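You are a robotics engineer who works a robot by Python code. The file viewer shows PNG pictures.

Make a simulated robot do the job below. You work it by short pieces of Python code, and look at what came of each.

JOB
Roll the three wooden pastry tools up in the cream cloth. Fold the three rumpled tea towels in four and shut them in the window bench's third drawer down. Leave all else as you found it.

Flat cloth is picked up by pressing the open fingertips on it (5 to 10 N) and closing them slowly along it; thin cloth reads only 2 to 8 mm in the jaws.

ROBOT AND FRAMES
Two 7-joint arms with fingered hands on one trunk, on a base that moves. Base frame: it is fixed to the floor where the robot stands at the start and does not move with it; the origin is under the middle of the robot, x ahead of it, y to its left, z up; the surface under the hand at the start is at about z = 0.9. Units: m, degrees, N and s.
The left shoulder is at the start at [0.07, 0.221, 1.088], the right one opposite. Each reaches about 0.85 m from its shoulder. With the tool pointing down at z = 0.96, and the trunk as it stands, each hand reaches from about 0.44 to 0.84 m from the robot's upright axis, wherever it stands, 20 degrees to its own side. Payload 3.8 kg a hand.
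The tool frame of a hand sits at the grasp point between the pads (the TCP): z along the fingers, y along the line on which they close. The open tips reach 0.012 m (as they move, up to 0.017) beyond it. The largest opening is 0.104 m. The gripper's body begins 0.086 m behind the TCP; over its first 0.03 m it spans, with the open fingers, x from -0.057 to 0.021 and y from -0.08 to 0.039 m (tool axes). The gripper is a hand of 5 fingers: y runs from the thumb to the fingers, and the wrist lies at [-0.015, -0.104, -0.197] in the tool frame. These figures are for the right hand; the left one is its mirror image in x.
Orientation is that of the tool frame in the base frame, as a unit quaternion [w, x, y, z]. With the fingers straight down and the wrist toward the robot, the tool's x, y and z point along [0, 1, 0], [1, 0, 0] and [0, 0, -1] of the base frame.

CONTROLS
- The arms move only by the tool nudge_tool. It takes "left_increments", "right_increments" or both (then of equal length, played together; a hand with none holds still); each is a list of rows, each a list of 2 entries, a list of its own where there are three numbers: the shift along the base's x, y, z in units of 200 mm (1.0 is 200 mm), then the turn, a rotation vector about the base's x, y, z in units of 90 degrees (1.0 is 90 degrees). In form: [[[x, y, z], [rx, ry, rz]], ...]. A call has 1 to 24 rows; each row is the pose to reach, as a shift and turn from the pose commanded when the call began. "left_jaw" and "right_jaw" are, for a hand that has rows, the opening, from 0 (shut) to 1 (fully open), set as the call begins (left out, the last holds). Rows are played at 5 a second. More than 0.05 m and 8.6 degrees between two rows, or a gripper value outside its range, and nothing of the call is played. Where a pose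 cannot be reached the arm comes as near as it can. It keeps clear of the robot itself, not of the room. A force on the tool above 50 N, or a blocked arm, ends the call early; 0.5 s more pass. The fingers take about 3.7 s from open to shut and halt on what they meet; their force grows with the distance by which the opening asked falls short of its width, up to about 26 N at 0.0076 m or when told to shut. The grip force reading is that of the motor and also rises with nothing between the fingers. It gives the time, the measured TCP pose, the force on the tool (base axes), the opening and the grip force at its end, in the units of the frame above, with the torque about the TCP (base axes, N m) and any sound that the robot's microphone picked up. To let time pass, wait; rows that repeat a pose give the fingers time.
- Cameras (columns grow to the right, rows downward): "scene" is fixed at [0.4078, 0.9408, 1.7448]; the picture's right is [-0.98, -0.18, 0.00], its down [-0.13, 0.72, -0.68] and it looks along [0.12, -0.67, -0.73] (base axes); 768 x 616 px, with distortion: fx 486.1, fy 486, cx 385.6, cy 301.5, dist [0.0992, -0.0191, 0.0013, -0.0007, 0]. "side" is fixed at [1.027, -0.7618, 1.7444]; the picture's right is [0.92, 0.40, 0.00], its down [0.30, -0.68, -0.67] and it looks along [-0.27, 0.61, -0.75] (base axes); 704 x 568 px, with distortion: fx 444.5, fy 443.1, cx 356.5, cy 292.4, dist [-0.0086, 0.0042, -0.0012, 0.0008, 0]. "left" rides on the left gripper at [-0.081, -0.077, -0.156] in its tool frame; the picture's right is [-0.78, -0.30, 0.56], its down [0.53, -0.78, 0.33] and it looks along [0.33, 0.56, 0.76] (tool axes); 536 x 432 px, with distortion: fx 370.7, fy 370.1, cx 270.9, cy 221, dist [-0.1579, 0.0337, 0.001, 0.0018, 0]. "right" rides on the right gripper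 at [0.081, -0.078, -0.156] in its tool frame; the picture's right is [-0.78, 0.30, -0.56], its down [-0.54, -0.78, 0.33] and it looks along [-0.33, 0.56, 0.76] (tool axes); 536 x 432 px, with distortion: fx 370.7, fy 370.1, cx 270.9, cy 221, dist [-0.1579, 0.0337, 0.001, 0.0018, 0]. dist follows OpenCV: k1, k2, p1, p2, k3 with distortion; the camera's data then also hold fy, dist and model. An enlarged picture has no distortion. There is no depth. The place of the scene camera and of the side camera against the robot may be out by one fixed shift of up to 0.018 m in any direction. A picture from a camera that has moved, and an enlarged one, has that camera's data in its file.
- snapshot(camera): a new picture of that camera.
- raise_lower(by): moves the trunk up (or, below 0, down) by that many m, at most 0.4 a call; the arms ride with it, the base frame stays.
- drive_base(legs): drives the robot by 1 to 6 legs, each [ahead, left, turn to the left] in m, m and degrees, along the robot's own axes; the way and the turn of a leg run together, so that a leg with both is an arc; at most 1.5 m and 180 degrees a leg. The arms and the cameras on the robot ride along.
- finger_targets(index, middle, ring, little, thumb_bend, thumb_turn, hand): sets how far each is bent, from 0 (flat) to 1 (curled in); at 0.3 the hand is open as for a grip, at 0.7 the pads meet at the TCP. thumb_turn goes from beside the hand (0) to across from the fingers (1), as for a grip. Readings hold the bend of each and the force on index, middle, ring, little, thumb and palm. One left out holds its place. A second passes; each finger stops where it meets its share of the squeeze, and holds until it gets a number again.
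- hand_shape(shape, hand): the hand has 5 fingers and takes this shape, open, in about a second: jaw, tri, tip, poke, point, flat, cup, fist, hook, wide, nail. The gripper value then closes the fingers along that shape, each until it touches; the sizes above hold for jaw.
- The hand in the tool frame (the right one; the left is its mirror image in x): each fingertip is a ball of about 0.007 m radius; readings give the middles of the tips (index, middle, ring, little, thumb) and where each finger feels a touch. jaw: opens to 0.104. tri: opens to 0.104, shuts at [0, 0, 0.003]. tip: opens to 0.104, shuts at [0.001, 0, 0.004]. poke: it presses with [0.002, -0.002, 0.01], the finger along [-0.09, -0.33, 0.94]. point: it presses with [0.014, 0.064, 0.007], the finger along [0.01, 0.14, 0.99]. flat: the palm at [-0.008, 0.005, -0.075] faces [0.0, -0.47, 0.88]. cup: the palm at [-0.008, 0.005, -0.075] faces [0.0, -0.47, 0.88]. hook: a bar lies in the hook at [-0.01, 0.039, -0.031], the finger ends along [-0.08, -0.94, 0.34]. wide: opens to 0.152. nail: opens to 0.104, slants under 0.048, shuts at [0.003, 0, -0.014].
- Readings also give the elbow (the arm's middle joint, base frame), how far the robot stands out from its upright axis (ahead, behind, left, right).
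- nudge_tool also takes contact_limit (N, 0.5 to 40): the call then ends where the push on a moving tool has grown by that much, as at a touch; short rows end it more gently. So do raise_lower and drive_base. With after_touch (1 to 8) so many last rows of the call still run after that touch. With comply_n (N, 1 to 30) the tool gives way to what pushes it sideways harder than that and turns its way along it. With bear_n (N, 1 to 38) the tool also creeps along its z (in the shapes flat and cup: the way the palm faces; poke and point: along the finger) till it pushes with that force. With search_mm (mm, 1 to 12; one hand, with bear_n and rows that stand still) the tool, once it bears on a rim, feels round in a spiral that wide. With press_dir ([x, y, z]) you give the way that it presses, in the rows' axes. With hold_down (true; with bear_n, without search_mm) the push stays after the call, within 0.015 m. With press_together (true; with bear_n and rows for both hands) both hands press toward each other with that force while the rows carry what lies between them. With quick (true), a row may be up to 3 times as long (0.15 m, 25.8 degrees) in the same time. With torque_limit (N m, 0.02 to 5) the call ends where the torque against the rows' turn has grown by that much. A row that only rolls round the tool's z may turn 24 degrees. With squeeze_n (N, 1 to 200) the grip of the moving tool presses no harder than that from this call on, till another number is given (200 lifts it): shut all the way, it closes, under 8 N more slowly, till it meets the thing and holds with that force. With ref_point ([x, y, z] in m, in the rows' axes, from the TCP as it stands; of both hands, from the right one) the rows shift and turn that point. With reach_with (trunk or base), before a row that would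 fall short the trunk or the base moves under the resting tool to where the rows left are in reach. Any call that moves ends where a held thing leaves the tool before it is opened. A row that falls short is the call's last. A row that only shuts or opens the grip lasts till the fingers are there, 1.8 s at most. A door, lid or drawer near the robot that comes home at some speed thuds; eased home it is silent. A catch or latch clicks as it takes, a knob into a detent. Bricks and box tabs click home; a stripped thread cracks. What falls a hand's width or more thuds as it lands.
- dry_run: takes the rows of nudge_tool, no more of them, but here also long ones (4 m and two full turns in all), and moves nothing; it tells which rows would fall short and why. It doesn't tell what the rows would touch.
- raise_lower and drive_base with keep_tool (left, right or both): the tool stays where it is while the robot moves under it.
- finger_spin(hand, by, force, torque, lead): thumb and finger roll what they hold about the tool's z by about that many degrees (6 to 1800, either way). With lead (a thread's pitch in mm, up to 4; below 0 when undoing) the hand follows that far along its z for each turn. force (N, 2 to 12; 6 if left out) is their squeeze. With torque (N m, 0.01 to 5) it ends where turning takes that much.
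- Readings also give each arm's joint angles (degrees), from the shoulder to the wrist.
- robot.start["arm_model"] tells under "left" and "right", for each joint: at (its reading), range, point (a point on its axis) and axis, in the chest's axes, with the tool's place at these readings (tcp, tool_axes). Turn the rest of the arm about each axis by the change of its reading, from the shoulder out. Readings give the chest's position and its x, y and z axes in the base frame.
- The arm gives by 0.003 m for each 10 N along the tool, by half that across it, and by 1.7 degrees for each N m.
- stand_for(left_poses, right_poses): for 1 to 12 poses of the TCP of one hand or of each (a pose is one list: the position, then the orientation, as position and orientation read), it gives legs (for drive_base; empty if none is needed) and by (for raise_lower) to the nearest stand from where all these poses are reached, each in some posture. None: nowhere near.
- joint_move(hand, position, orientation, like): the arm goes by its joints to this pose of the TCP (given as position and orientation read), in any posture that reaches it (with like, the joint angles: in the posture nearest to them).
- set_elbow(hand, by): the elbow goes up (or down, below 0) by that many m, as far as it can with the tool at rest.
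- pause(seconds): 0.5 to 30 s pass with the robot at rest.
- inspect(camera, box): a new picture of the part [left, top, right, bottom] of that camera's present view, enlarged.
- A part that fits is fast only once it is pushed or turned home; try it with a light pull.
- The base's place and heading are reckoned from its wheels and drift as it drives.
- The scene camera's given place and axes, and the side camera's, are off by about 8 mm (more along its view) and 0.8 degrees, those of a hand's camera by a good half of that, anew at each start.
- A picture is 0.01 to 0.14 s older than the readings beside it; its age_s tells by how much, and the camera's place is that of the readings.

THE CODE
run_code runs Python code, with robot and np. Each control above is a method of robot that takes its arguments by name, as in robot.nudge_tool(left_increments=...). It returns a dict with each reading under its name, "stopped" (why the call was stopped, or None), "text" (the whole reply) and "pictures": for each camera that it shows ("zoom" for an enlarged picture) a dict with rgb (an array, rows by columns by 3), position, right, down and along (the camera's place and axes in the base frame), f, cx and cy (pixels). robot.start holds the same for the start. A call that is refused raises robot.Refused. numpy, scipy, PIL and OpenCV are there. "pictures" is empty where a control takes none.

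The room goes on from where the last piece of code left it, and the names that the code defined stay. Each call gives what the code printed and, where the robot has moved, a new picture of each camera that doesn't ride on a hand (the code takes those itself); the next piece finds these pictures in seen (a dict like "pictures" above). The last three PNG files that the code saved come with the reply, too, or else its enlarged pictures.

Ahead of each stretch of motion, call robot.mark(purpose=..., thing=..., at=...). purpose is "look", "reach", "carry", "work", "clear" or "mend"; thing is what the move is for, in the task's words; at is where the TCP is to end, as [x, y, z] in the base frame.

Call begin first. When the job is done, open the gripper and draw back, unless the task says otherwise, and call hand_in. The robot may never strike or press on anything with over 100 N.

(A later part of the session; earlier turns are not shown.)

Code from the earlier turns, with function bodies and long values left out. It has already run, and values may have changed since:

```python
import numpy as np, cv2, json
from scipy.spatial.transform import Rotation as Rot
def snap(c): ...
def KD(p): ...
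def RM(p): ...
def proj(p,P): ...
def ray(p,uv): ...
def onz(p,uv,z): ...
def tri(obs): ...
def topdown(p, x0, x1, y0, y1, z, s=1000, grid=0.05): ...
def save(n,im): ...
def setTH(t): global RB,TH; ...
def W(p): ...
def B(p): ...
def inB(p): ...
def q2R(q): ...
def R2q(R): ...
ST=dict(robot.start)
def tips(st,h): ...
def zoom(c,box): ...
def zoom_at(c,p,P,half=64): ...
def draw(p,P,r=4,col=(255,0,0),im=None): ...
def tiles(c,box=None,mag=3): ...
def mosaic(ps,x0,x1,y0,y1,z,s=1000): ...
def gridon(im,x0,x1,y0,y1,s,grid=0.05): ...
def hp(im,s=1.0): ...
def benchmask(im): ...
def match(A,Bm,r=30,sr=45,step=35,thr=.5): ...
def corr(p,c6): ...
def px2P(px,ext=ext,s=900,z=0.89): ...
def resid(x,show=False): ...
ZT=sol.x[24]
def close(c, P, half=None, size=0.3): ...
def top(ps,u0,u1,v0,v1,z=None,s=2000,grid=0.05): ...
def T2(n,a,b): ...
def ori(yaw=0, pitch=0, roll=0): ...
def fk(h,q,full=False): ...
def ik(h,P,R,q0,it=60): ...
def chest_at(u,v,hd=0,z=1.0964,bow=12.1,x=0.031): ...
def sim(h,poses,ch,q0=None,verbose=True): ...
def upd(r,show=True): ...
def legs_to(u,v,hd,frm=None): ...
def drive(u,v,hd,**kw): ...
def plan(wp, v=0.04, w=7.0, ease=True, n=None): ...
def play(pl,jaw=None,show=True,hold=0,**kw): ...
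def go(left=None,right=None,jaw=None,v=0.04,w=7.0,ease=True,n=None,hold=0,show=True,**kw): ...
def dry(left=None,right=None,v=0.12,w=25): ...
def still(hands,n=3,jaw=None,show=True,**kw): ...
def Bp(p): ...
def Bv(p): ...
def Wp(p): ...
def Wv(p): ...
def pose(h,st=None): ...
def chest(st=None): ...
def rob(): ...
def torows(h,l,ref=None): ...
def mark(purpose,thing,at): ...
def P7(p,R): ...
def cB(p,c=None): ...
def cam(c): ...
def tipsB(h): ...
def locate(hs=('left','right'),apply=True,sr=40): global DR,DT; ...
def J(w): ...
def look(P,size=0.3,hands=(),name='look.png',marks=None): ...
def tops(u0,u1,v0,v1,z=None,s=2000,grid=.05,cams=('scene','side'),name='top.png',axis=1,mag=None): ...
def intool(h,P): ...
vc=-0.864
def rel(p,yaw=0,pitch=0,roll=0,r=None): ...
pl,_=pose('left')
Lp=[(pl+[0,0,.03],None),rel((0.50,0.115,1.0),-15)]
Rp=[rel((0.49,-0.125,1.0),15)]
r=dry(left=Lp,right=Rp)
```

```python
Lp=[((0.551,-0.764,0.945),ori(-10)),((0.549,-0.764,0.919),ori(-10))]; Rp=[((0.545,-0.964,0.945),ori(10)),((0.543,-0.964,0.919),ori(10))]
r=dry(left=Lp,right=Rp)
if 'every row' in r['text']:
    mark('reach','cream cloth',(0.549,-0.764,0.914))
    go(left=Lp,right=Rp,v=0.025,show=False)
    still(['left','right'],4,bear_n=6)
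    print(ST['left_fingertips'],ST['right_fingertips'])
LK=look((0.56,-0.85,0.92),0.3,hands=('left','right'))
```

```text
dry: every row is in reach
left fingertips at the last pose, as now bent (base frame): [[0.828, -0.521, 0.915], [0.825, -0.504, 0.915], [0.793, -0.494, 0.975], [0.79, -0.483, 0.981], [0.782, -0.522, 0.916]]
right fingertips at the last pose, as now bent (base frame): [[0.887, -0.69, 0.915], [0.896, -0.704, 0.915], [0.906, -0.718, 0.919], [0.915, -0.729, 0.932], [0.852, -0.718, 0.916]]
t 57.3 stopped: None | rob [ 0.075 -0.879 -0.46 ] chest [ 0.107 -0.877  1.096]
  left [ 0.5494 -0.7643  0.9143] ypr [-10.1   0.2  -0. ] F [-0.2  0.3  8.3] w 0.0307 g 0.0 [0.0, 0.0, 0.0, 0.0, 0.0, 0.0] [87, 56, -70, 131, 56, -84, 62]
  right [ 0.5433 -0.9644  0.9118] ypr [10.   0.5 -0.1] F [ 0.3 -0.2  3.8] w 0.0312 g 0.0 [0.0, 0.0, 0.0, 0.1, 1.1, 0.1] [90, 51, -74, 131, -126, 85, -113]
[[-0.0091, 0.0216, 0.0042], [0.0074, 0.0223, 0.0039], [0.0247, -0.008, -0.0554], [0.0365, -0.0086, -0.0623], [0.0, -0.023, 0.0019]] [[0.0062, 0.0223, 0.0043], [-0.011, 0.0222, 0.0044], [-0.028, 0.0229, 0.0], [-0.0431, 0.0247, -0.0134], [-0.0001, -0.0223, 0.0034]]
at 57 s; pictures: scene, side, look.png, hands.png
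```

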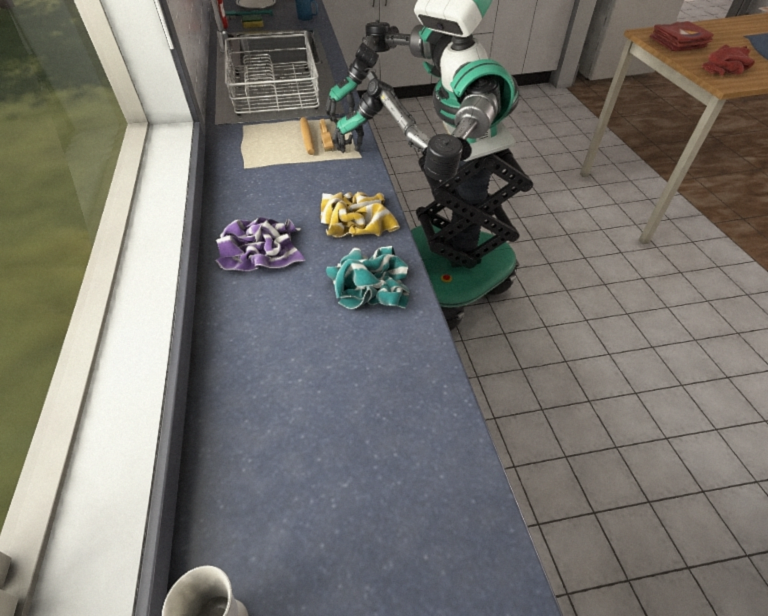

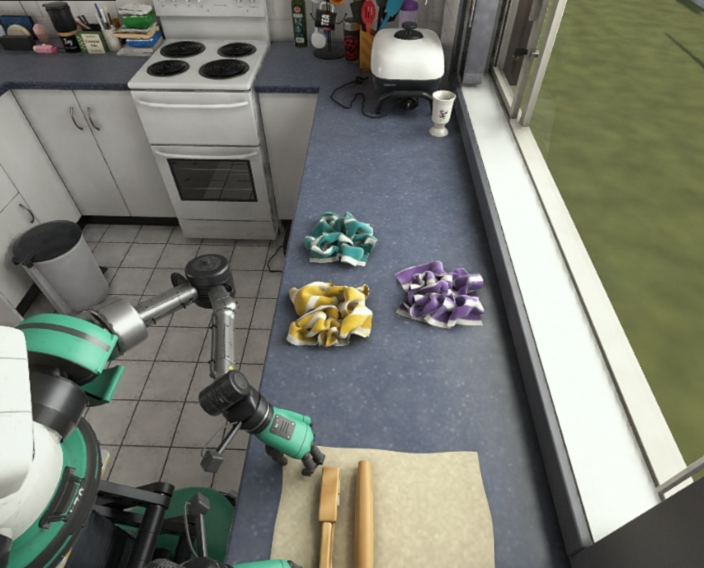

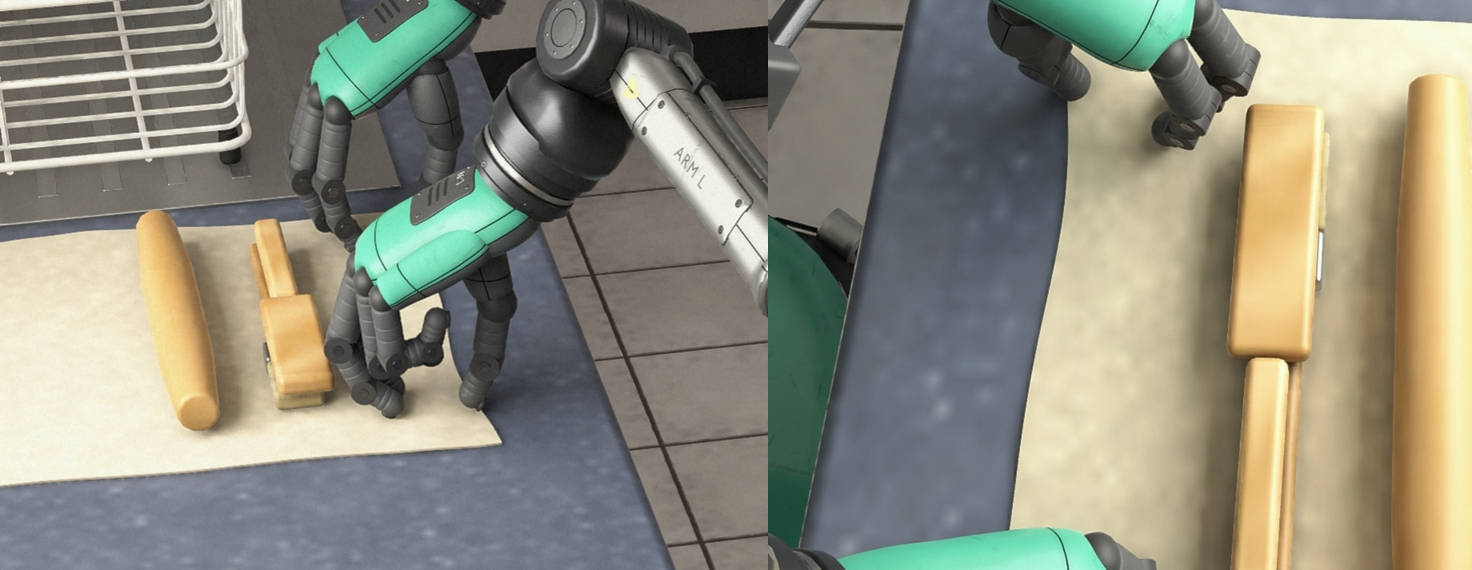

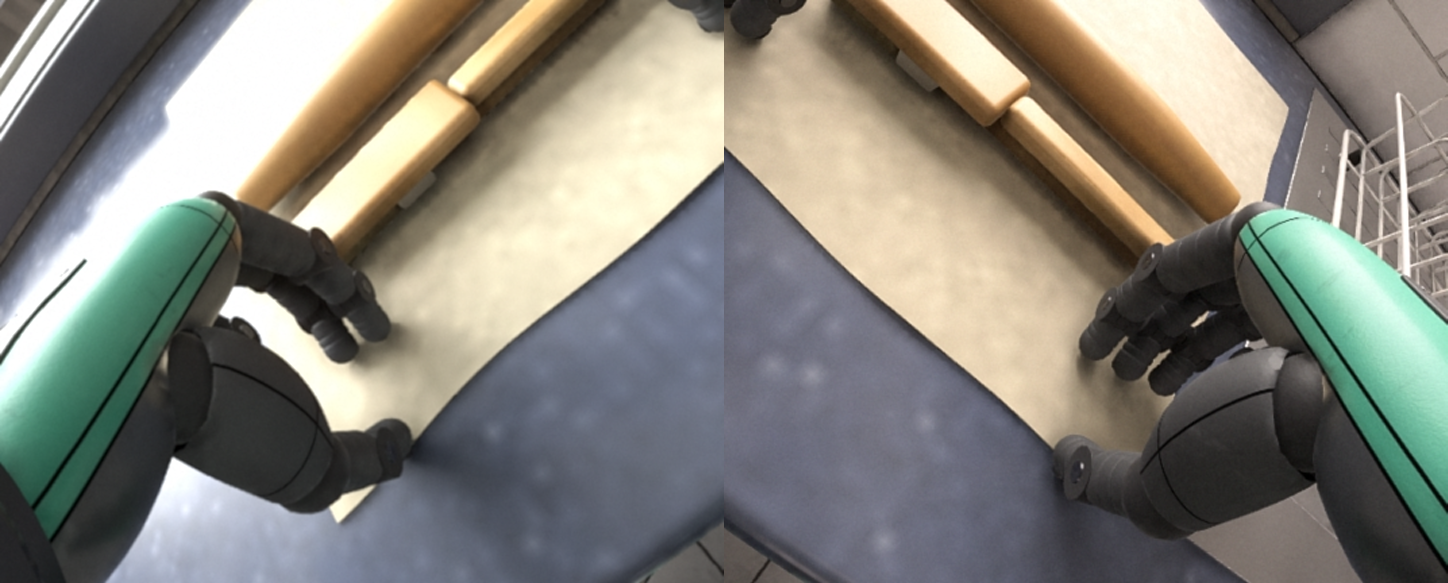

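```python
pl,_=pose('left'); prr,_=pose('right')
mark('work','cream cloth',pl+[.008,0,0])
go(left=[(pl+[.008,-.001,0],None)],right=[(prr+[.008,.001,0],None)],jaw={'left':0,'right':0},n=6,ease=False,hold=2,bear_n=7,squeeze_n=20)
print(ST['left_fingertips'],ST['right_fingertips'])
LK=look((0.56,-0.85,0.92),0.3,hands=('left','right'))
```

```text
t 59.4 stopped: None | rob [ 0.075 -0.879 -0.46 ] chest [ 0.107 -0.877  1.095]
  left [ 0.5573 -0.7646  0.9129] ypr [-10.1   0.2  -0. ] F [0.  0.6 3.4] w 0.0 g 20.1 [0.1, 0.0, 0.1, 0.0, 0.0, 0.0] [87, 55, -70, 129, 55, -83, 61]
  right [ 0.5514 -0.9634  0.9125] ypr [10.2  0.3 -0.1] F [-0.6 -0.6  6.7] w 0.0 g 20.1 [0.0, 0.0, 0.1, 0.0, 0.6, 0.1] [90, 50, -74, 129, -126, 85, -114]
[[-0.0096, 0.0003, 0.0031], [0.0108, -0.0013, 0.0004], [0.0247, -0.0067, -0.0594], [0.036, -0.0065, -0.0657], [-0.0002, 0.0001, 0.0009]] [[0.0035, 0.0051, 0.005], [-0.0088, 0.0015, 0.0033], [-0.0277, -0.0007, 0.0005], [-0.042, 0.0024, -0.0118], [0.0, -0.0097, 0.004]]
at 60 s; pictures: scene, side, look.png, hands.png
```

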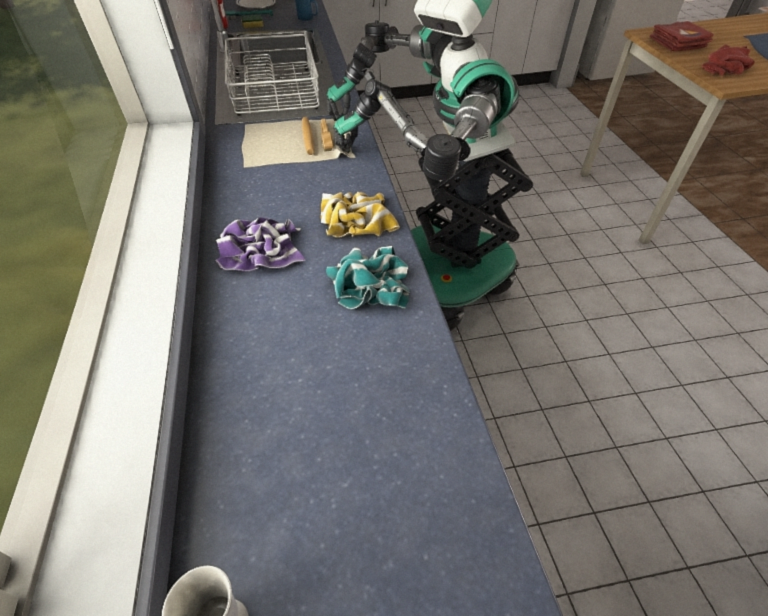

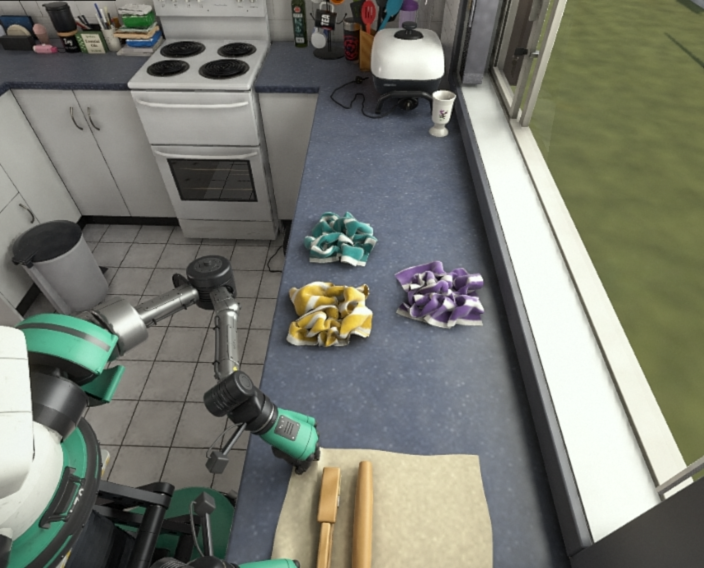

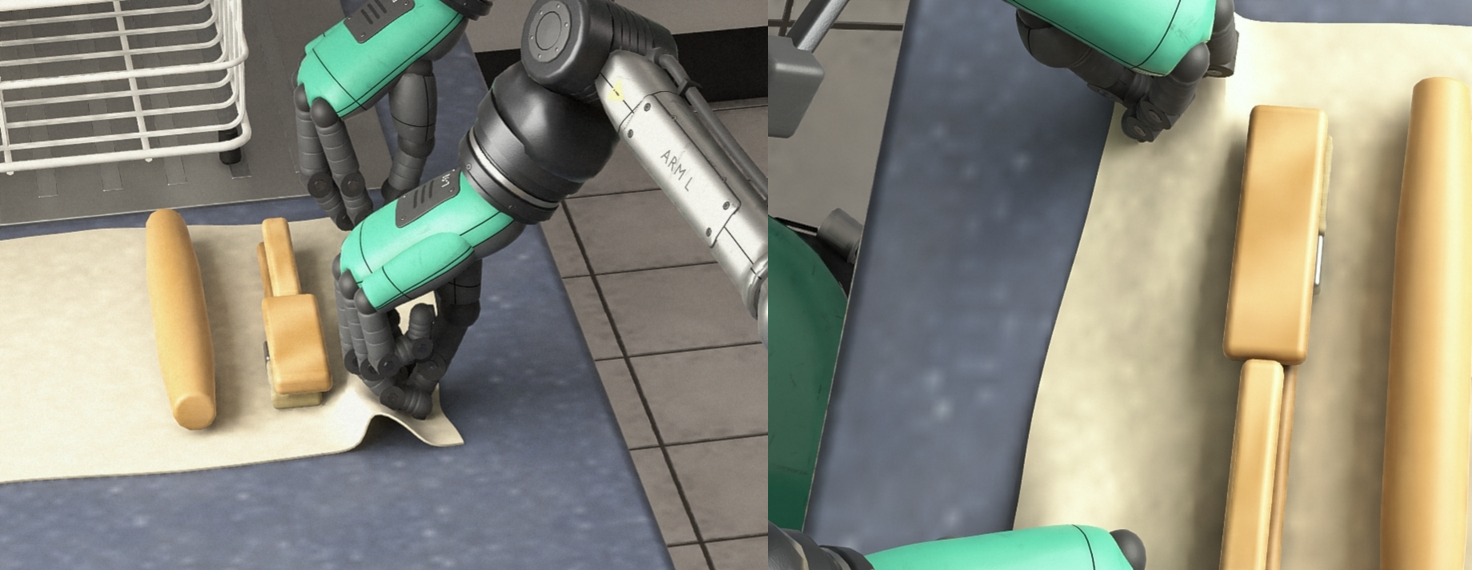

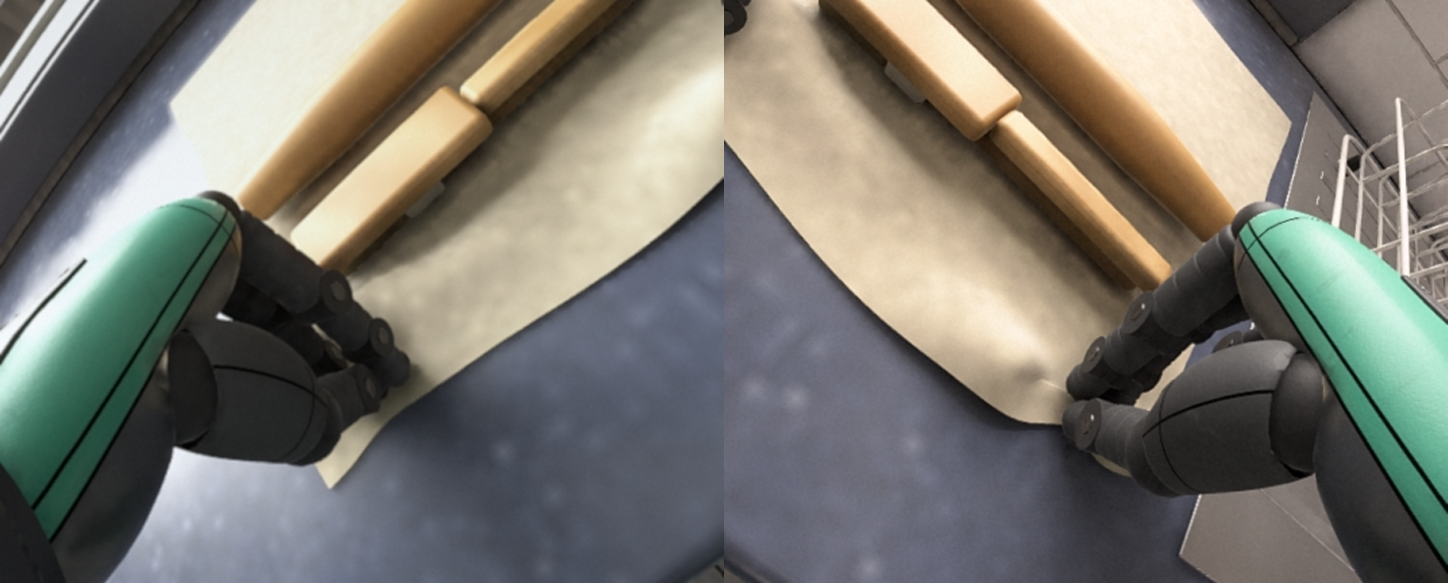

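```python
def hz(h,P=None,half=70):
    p=cam(h); P=pose(h)[0] if P is None else P
    return cB(zoom_at(h,p,[P],half))
def tipviews(hs=('left','right'),size=0.12,name='tips.png',half=80):
    rows=[]
    for h in hs:
        P=pose(h)[0]; ims=[hz(h,half=half)['rgb']]
        for c in('scene','side'): ims.append(cv2.resize(close(c,P,size=size)['rgb'],(536,434),interpolation=cv2.INTER_AREA))
        rows.append(np.hstack([cv2.resize(i,(536,434)) for i in ims]))
    save(name,np.vstack(rows))
tipviews()
```

```text
at 60 s; pictures: tips.png
```

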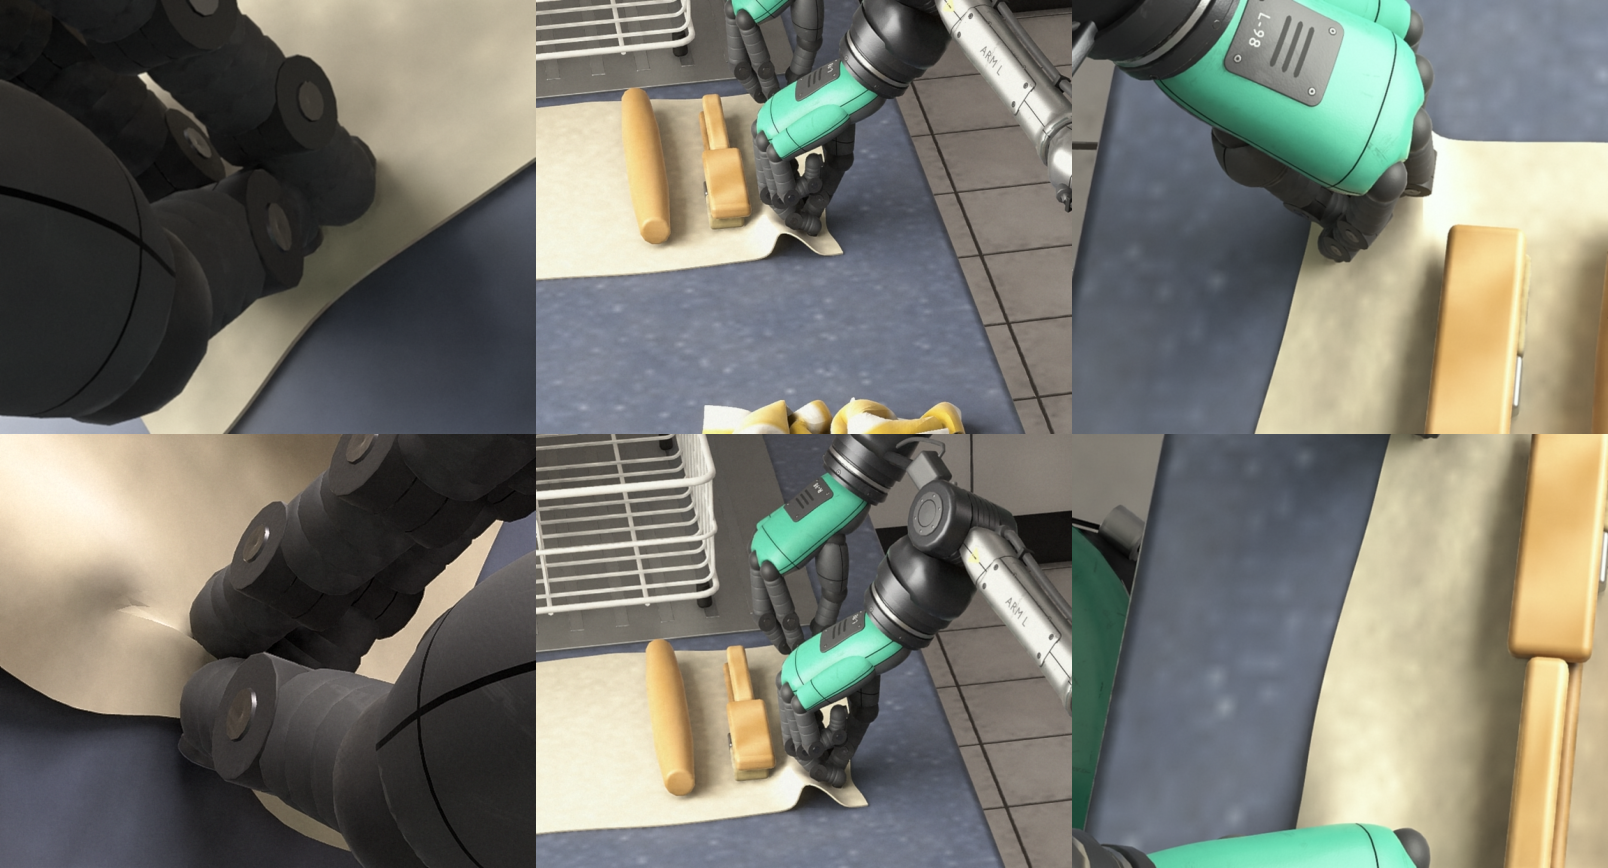

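```python
print(Bv(ST['left_moment']),Bv(ST['right_moment']))
pl,_=pose('left'); prr,_=pose('right')
mark('mend','cream cloth',pl+[-.002,0,0.001])
go(left=[(pl+[-.002,0,0.0005],None)],right=[(prr+[.003,0,.02],None)],jaw={'left':J(0.046)},n=8,ease=False)
LK=look((0.56,-0.85,0.92),0.3,hands=('left','right'))
```

```text
[-0.02075768  0.02948082  0.        ] [-0.07821574  0.01955246 -0.01      ]
t 62.2 stopped: None | rob [ 0.075 -0.879 -0.46 ] chest [ 0.108 -0.877  1.096]
  left [ 0.5561 -0.7658  0.9143] ypr [-10.1   0.7   0.1] F [ 1.1 -0.2  5.2] w 0.0464 g 0.1 [0.0, 0.0, 0.0, 0.0, 0.1, 0.0] [87, 55, -70, 130, 55, -83, 62]
  right [ 0.5541 -0.9631  0.9293] ypr [10.2  0.2 -0.1] F [ 0.3 -0.1  0. ] w 0.0 g 3.5 [0.0, 0.0, 0.0, 0.0, 0.0, 0.1] [92, 50, -73, 128, -123, 86, -115]
at 62 s; pictures: scene, side, look.png, hands.png
```

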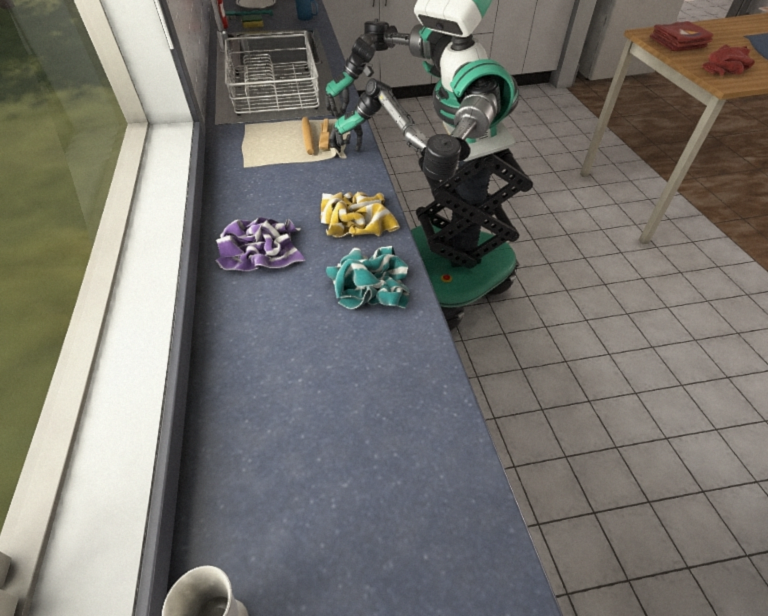

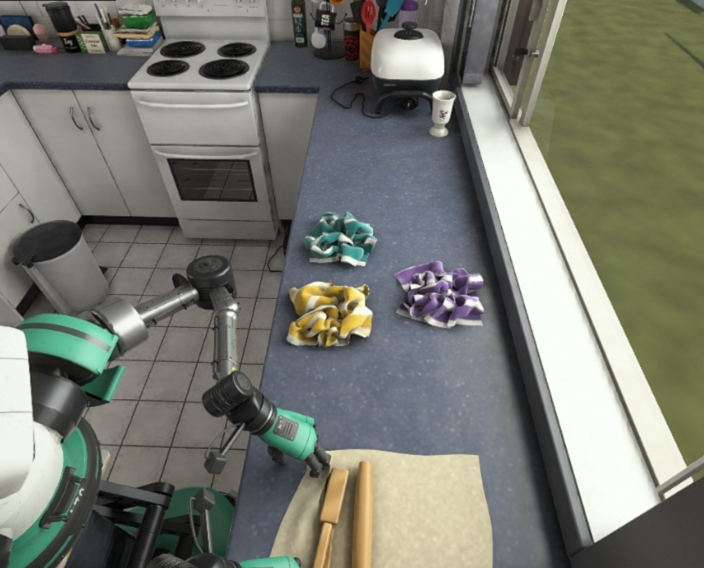

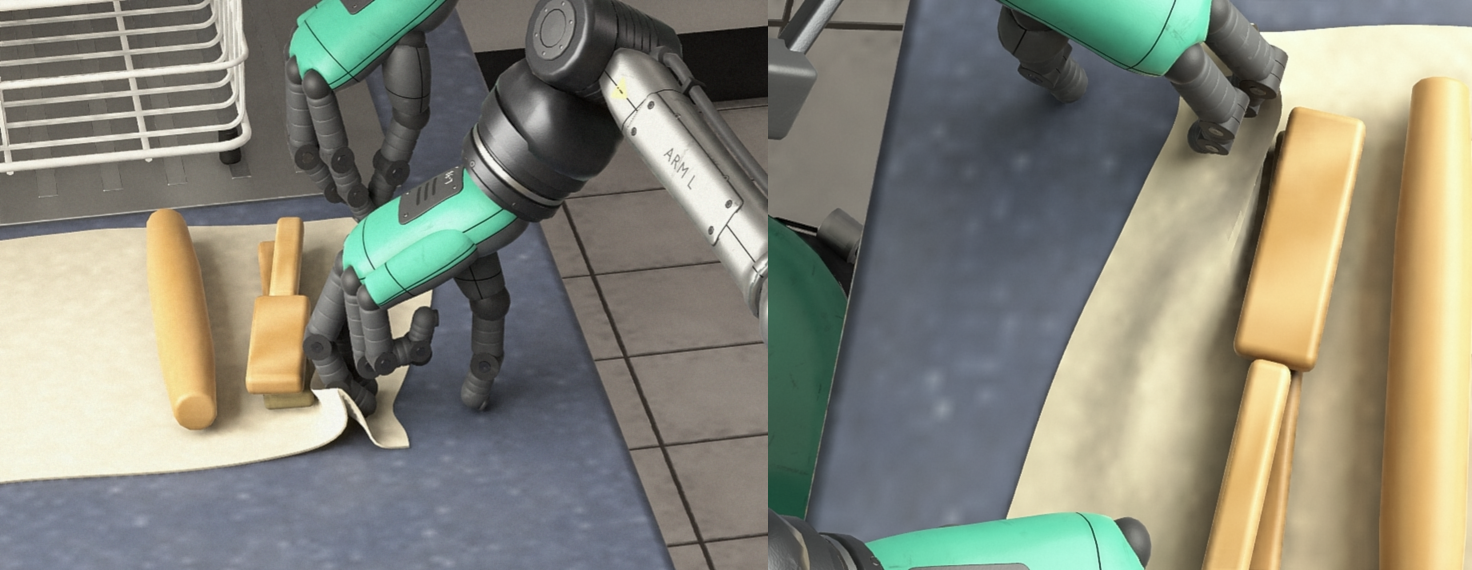

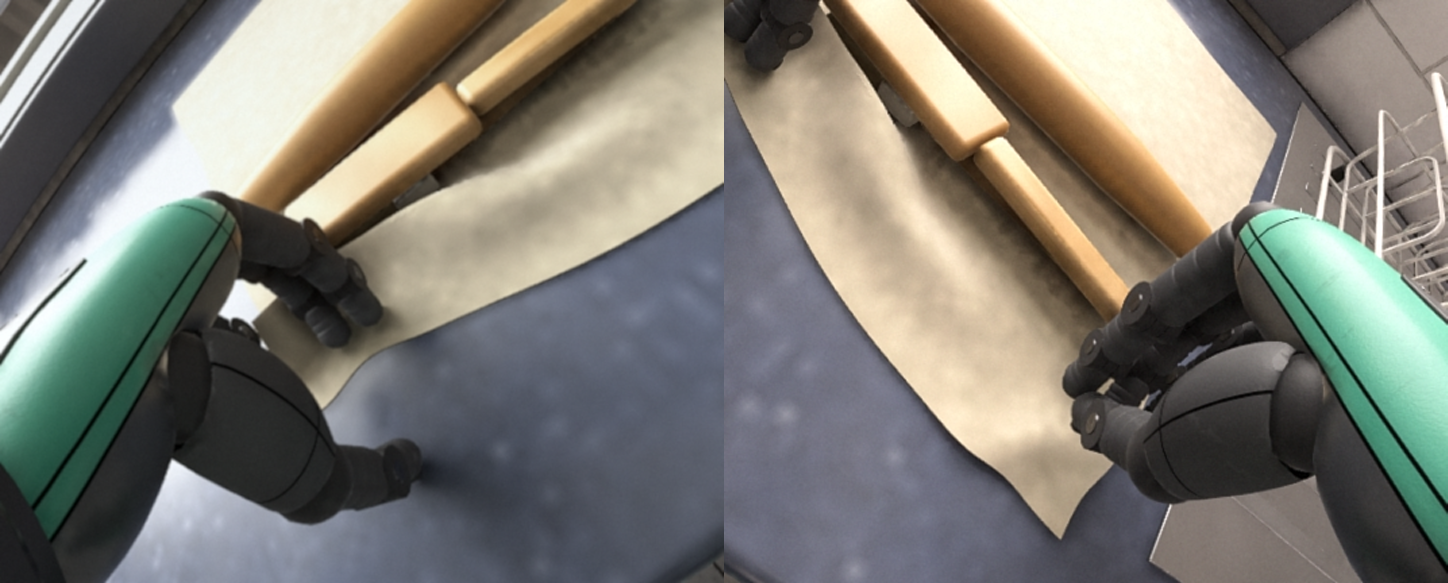

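```python
pl,_=pose('left')
mark('mend','cream cloth',pl+[-.046,0.004,0])
go(left=[(pl+[-.046,0.004,0],ori(-10,-3))],v=0.008,bear_n=4)
LK=look((0.56,-0.85,0.92),0.3,hands=('left','right'))
for ur in(-0.05,-0.09):
    ch=chest_at(ur,-0.879)
    for h,sg in(('left',1),('right',-1)):
        sim(h,[((0.53,vc+sg*.10,0.915),ori(-10*sg)),((0.435,vc+sg*.10,0.906),ori(-10*sg,62)),((0.50,vc+sg*.10,1.0),ori(-10*sg,30)),((0.61,vc+sg*.10,0.93),ori(-10*sg,-15))],ch)
```

```text
t 64.4 stopped: None | rob [ 0.075 -0.879 -0.46 ] chest [ 0.108 -0.877  1.096]
  left [ 0.5105 -0.7613  0.9163] ypr [-9.9 -2.9 -0. ] F [ 1.8 -0.7  5.4] w 0.046 g 0.1 [0.0, 0.0, 0.0, 0.1, 0.0, 0.0] [87, 58, -68, 137, 60, -88, 65]
  right [ 0.5542 -0.9637  0.9284] ypr [10.   0.1 -0.1] F [ 0.2  0.  -0.1] w 0.0 g 2.8 [0.1, 0.1, 0.1, 0.0, 0.0, 0.0] [92, 50, -73, 128, -123, 86, -115]
left [ 0.53  -0.764  0.915] [ 89.  45. -70. 107.  56. -78.  49.] err 0.000 worst 0.000 elbow [ 0.24 -0.47  1.05]
left [ 0.435 -0.764  0.906] [ 54.  65. -84. 139. -56. -69. 104.] err 0.000 worst 0.000 elbow [ 0.12 -0.4   0.98]
left [ 0.5   -0.764  1.   ] [ 85.  59. -66. 133.  30. -70.  66.] err 0.000 worst 0.001 elbow [ 0.19 -0.42  1.05]
left [ 0.61  -0.764  0.93 ] [ 97.  25. -71.  66.  68. -84.  28.] err 0.000 worst 0.000 elbow [ 0.3  -0.56  1.08]
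right [ 0.53  -0.964  0.915] [  93.   41.  -75.  105. -124.   77. -126.] err 0.000 worst 0.000 elbow [ 0.26 -1.27  1.06]
right [ 0.435 -0.964  0.906] [ 137.   -0. -146.  139. -163.  112.  -24.] err 0.059 worst 0.059 elbow [ 0.27 -1.08  1.23]
right [ 0.5   -0.964  1.   ] [ 149.   44. -132.  131. -145.   55.  -77.] err 0.000 worst 0.050 elbow [ 0.19 -1.29  1.24]
right [ 0.61  -0.964  0.93 ] [ 120.   20. -111.   64.  -80.   66. -148.] err 0.000 worst 0.000 elbow [ 0.29 -1.17  1.17]
left [ 0.53  -0.764  0.915] [ 90.  41. -71.  97.  56. -75.  44.] err 0.000 worst 0.000 elbow [ 0.22 -0.49  1.05]
left [ 0.435 -0.764  0.906] [ 54.  62. -79. 133. -52. -63. 104.] err 0.000 worst 0.000 elbow [ 0.09 -0.41  0.97]
left [ 0.5   -0.764  1.   ] [ 85.  55. -67. 124.  30. -66.  63.] err 0.000 worst 0.000 elbow [ 0.16 -0.43  1.05]
left [ 0.61  -0.764  0.93 ] [100.  16. -71.  47.  68. -81.  19.] err 0.000 worst 0.000 elbow [ 0.27 -0.61  1.09]
right [ 0.53  -0.964  0.915] [  93.   37.  -75.   95. -123.   75. -132.] err 0.000 worst 0.000 elbow [ 0.23 -1.25  1.06]
right [ 0.435 -0.964  0.906] [ 137.    2. -146.  132. -163.  105.  -27.] err 0.068 worst 0.068 elbow [ 0.23 -1.09  1.24]
right [ 0.5   -0.964  1.   ] [ 148.   40. -133.  123. -145.   49.  -77.] err 0.000 worst 0.058 elbow [ 0.16 -1.27  1.24]
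right [ 0.61  -0.964  0.93 ] [ 116.   11. -110.   44.  -77.   68. -158.] err 0.000 worst 0.000 elbow [ 0.27 -1.13  1.15]
at 64 s; pictures: scene, side, look.png, hands.png
```

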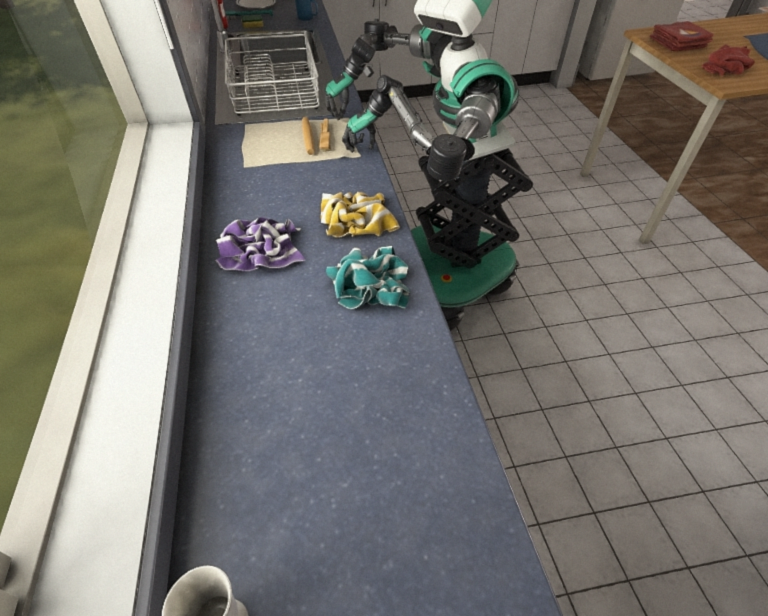

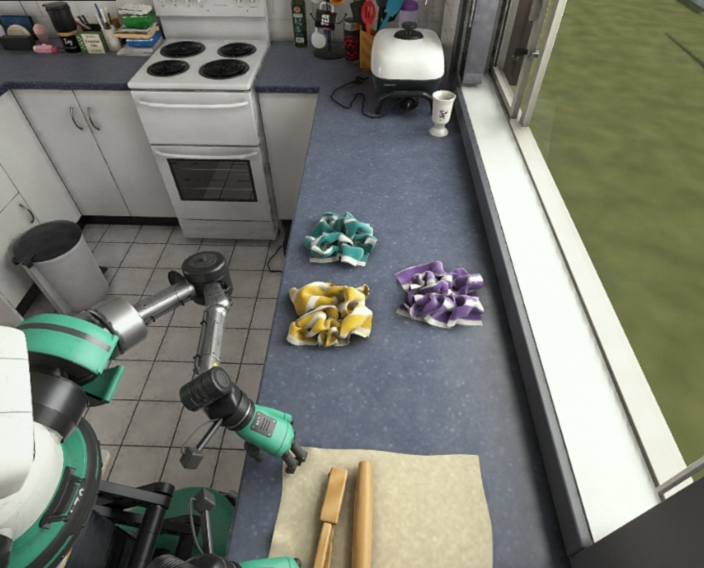

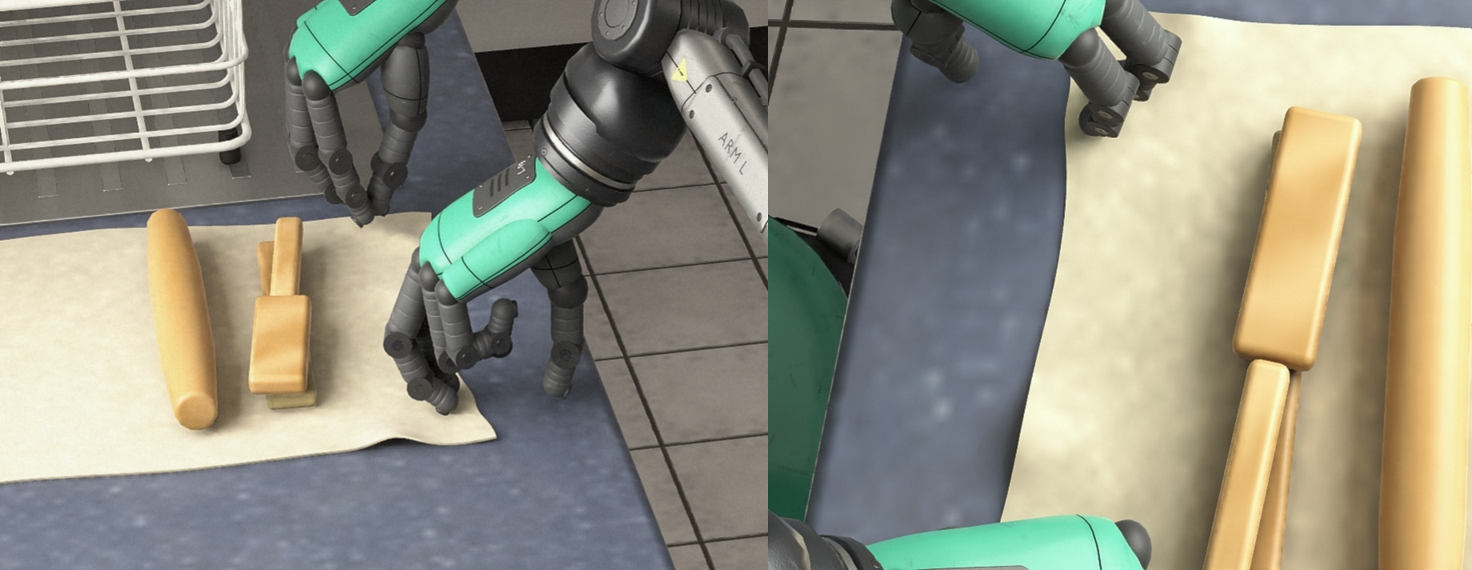

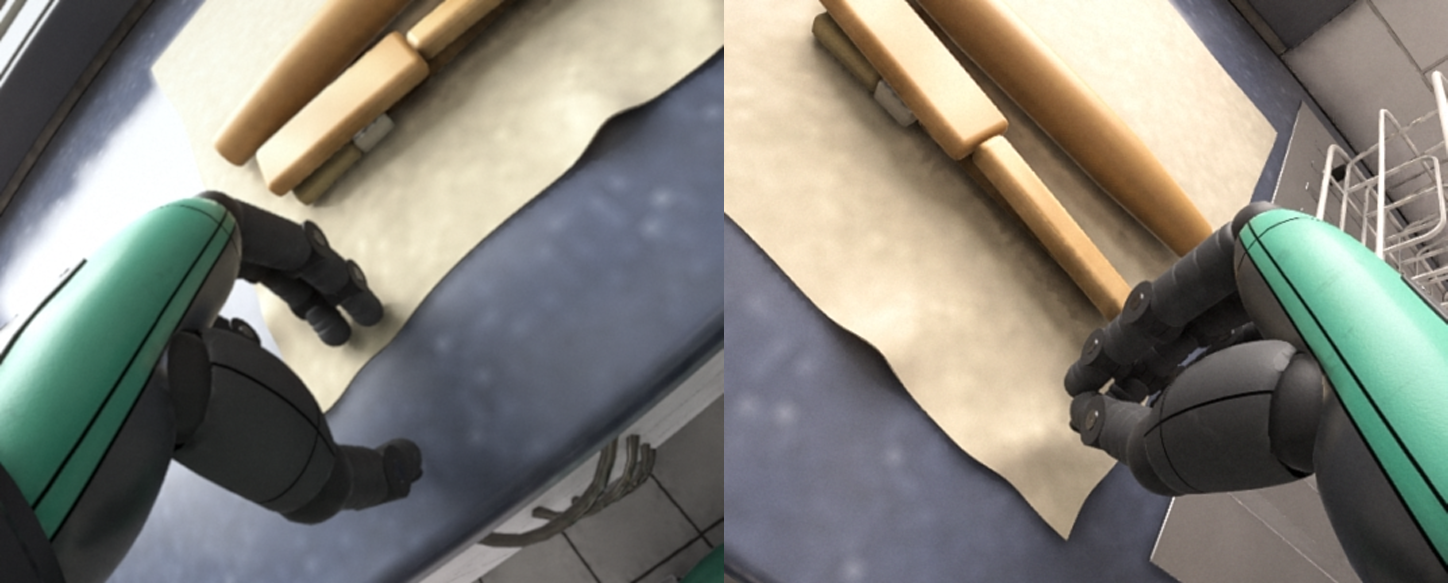

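```python
pl,_=pose('left')
mark('mend','cream cloth',(0.56,-0.752,0.915))
go(left=[(pl+[.003,0,.02],None),((0.545,-0.753,0.955),ori(-3,-2.5))],v=0.02,show=False)
upd(robot.hand_shape(shape='jaw',hand='left'),False)
o=tops(0.46,0.72,-1.04,-0.68,z=ZT+.002,s=1400,grid=.02,cams=('side','left','right'))
print(pose('left')[0],Bv(ST['left_moment']),Bv(ST['right_moment']),Bv(ST['left_ft_force']),Bv(ST['right_ft_force']))
```

```text
[ 0.54368755 -0.75335679  0.9525    ] [-0.00571597  0.01293552  0.        ] [-0.01143194  0.02587104  0.        ] [0.22261266 0.02106193 0.        ] [ 0.25871042  0.11431938 -0.1       ]
at 67 s; pictures: scene, side, top.png
```

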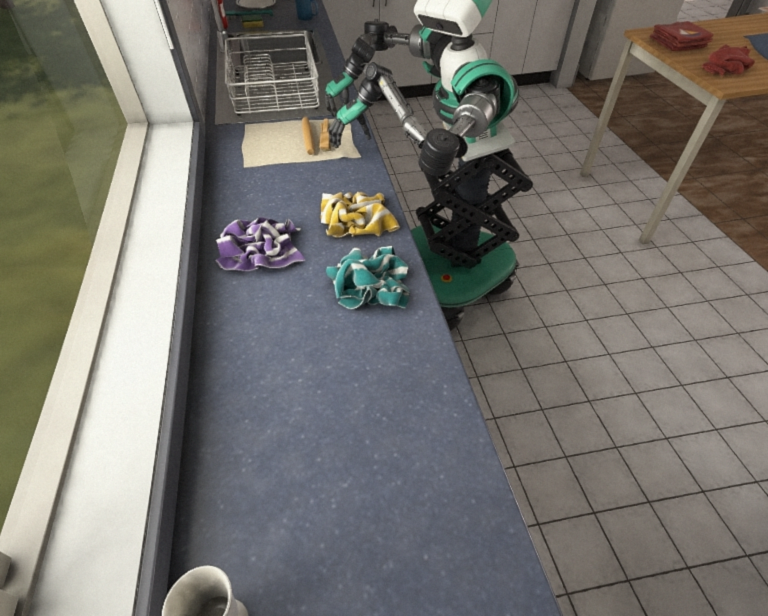

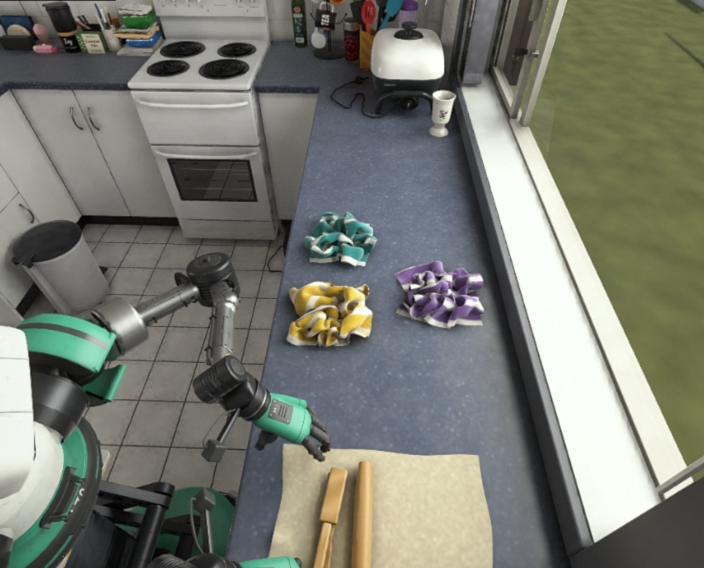

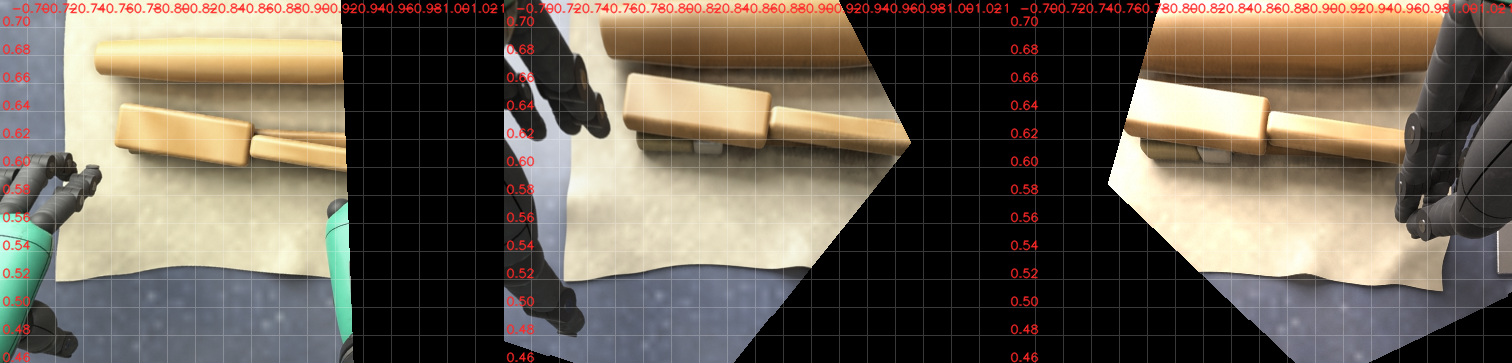

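```python
def gridon(im,x0,x1,y0,y1,s,grid=0.05):
    H,Wd=im.shape[:2]; ov=im.copy(); k=int(np.ceil(46/(grid*s)))
    gx=np.arange(np.ceil(x0/grid-1e-6)*grid,x1,grid); gy=np.arange(np.ceil(y0/grid-1e-6)*grid,y1,grid)
    for x in gx: r=int((x1-x)*s); cv2.line(ov,(0,r),(Wd,r),(255,255,255),1)
    for y in gy: c=int((y1-y)*s); cv2.line(ov,(c,0),(c,H),(255,255,255),1)
    im=cv2.addWeighted(im,.8,ov,.2,0)
    for x in gx: cv2.putText(im,f'{x:.2f}',(2,int((x1-x)*s)-2),0,.4,(255,40,40),1,cv2.LINE_AA)
    for y in gy:
        if round(y/grid)%k==0: cv2.putText(im,f'{y:.2f}',(int((y1-y)*s)-20,12),0,.4,(255,40,40),1,cv2.LINE_AA)
    return im
Z={}
def tare(hs=('left','right')):
    for h in hs: Z[h]=(Bv(ST[h+'_ft_force']),Bv(ST[h+'_moment']))
def cop(hs=('left','right')):
    out={}
    for h in hs:
        R=pose(h)[1]; F=(Bv(ST[h+'_ft_force'])-Z[h][0])@R; M=(Bv(ST[h+'_moment'])-Z[h][1])@R; z=0.011
        # tool frame: contact at (x,y,z)
        y=(M[0]+z*F[1])/F[2]; x=(z*F[0]-M[1])/F[2]; out[h]=(x,y,F)
        print(h,'F tool',F.round(1),'centre of pressure x %.4f y %.4f'%(x,y),'tips',np.array(ST[h+'_fingertips'])[[0,1,4]].round(4).tolist())
    return out
tare()
Lp=[((0.563,-0.750,0.94),ori(-5,-2.5)),((0.565,-0.750,0.921),None)]; Rp=[((0.552,-0.972,0.938),ori(-3,-2.5)),((0.556,-0.972,0.919),None)]
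r=dry(left=Lp,right=Rp)
if 'every row' in r['text']:
    go(left=Lp,right=Rp,jaw={'left':J(0.05),'right':J(0.05)},n=10,show=False)
    tare()
    still(['left','right'],6,bear_n=9)
    cop()
LK=look((0.56,-0.85,0.92),0.3,hands=('left','right'))
```

```text
dry: every row is in reach
left fingertips at the last pose, as now bent (base frame): [[0.87, -0.488, 0.915], [0.867, -0.471, 0.914], [0.857, -0.455, 0.918], [0.85, -0.443, 0.934], [0.758, -0.515, 0.922]]
right fingertips at the last pose, as now bent (base frame): [[0.889, -0.702, 0.915], [0.891, -0.719, 0.915], [0.898, -0.734, 0.919], [0.905, -0.747, 0.931], [0.881, -0.711, 0.918]]
t 71.0 stopped: None | rob [ 0.075 -0.879 -0.46 ] chest [ 0.106 -0.877  1.096]
  left [ 0.5641 -0.7492  0.9149] ypr [-4.9 -1.7 -0.1] F [1.  0.8 7.5] w 0.0508 g 0.0 [0.0, 0.1, 0.0, 0.0, 0.0, 0.0] [86, 55, -68, 127, 56, -87, 63]
  right [ 0.5556 -0.9727  0.9128] ypr [-3.1 -1.6  0.1] F [-0.  -2.2 10.2] w 0.0494 g 0.2 [0.1, 0.0, 0.1, 0.0, 0.0, 0.0] [92, 47, -75, 127, -126, 94, -103]
left F tool [ 1.1  0.3 -7.4] centre of pressure x -0.0022 y 0.0401 tips [[-0.0064, 0.0315, 0.0046], [0.0112, 0.033, 0.003], [0.0, -0.0334, 0.0035]]
right F tool [ -1.7  -0.2 -10. ] centre of pressure x -0.0069 y 0.0278 tips [[0.0059, 0.0306, 0.0041], [-0.0107, 0.0318, 0.0044], [-0.0005, -0.0334, 0.0027]]
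at 71 s; pictures: scene, side, look.png, hands.png
```

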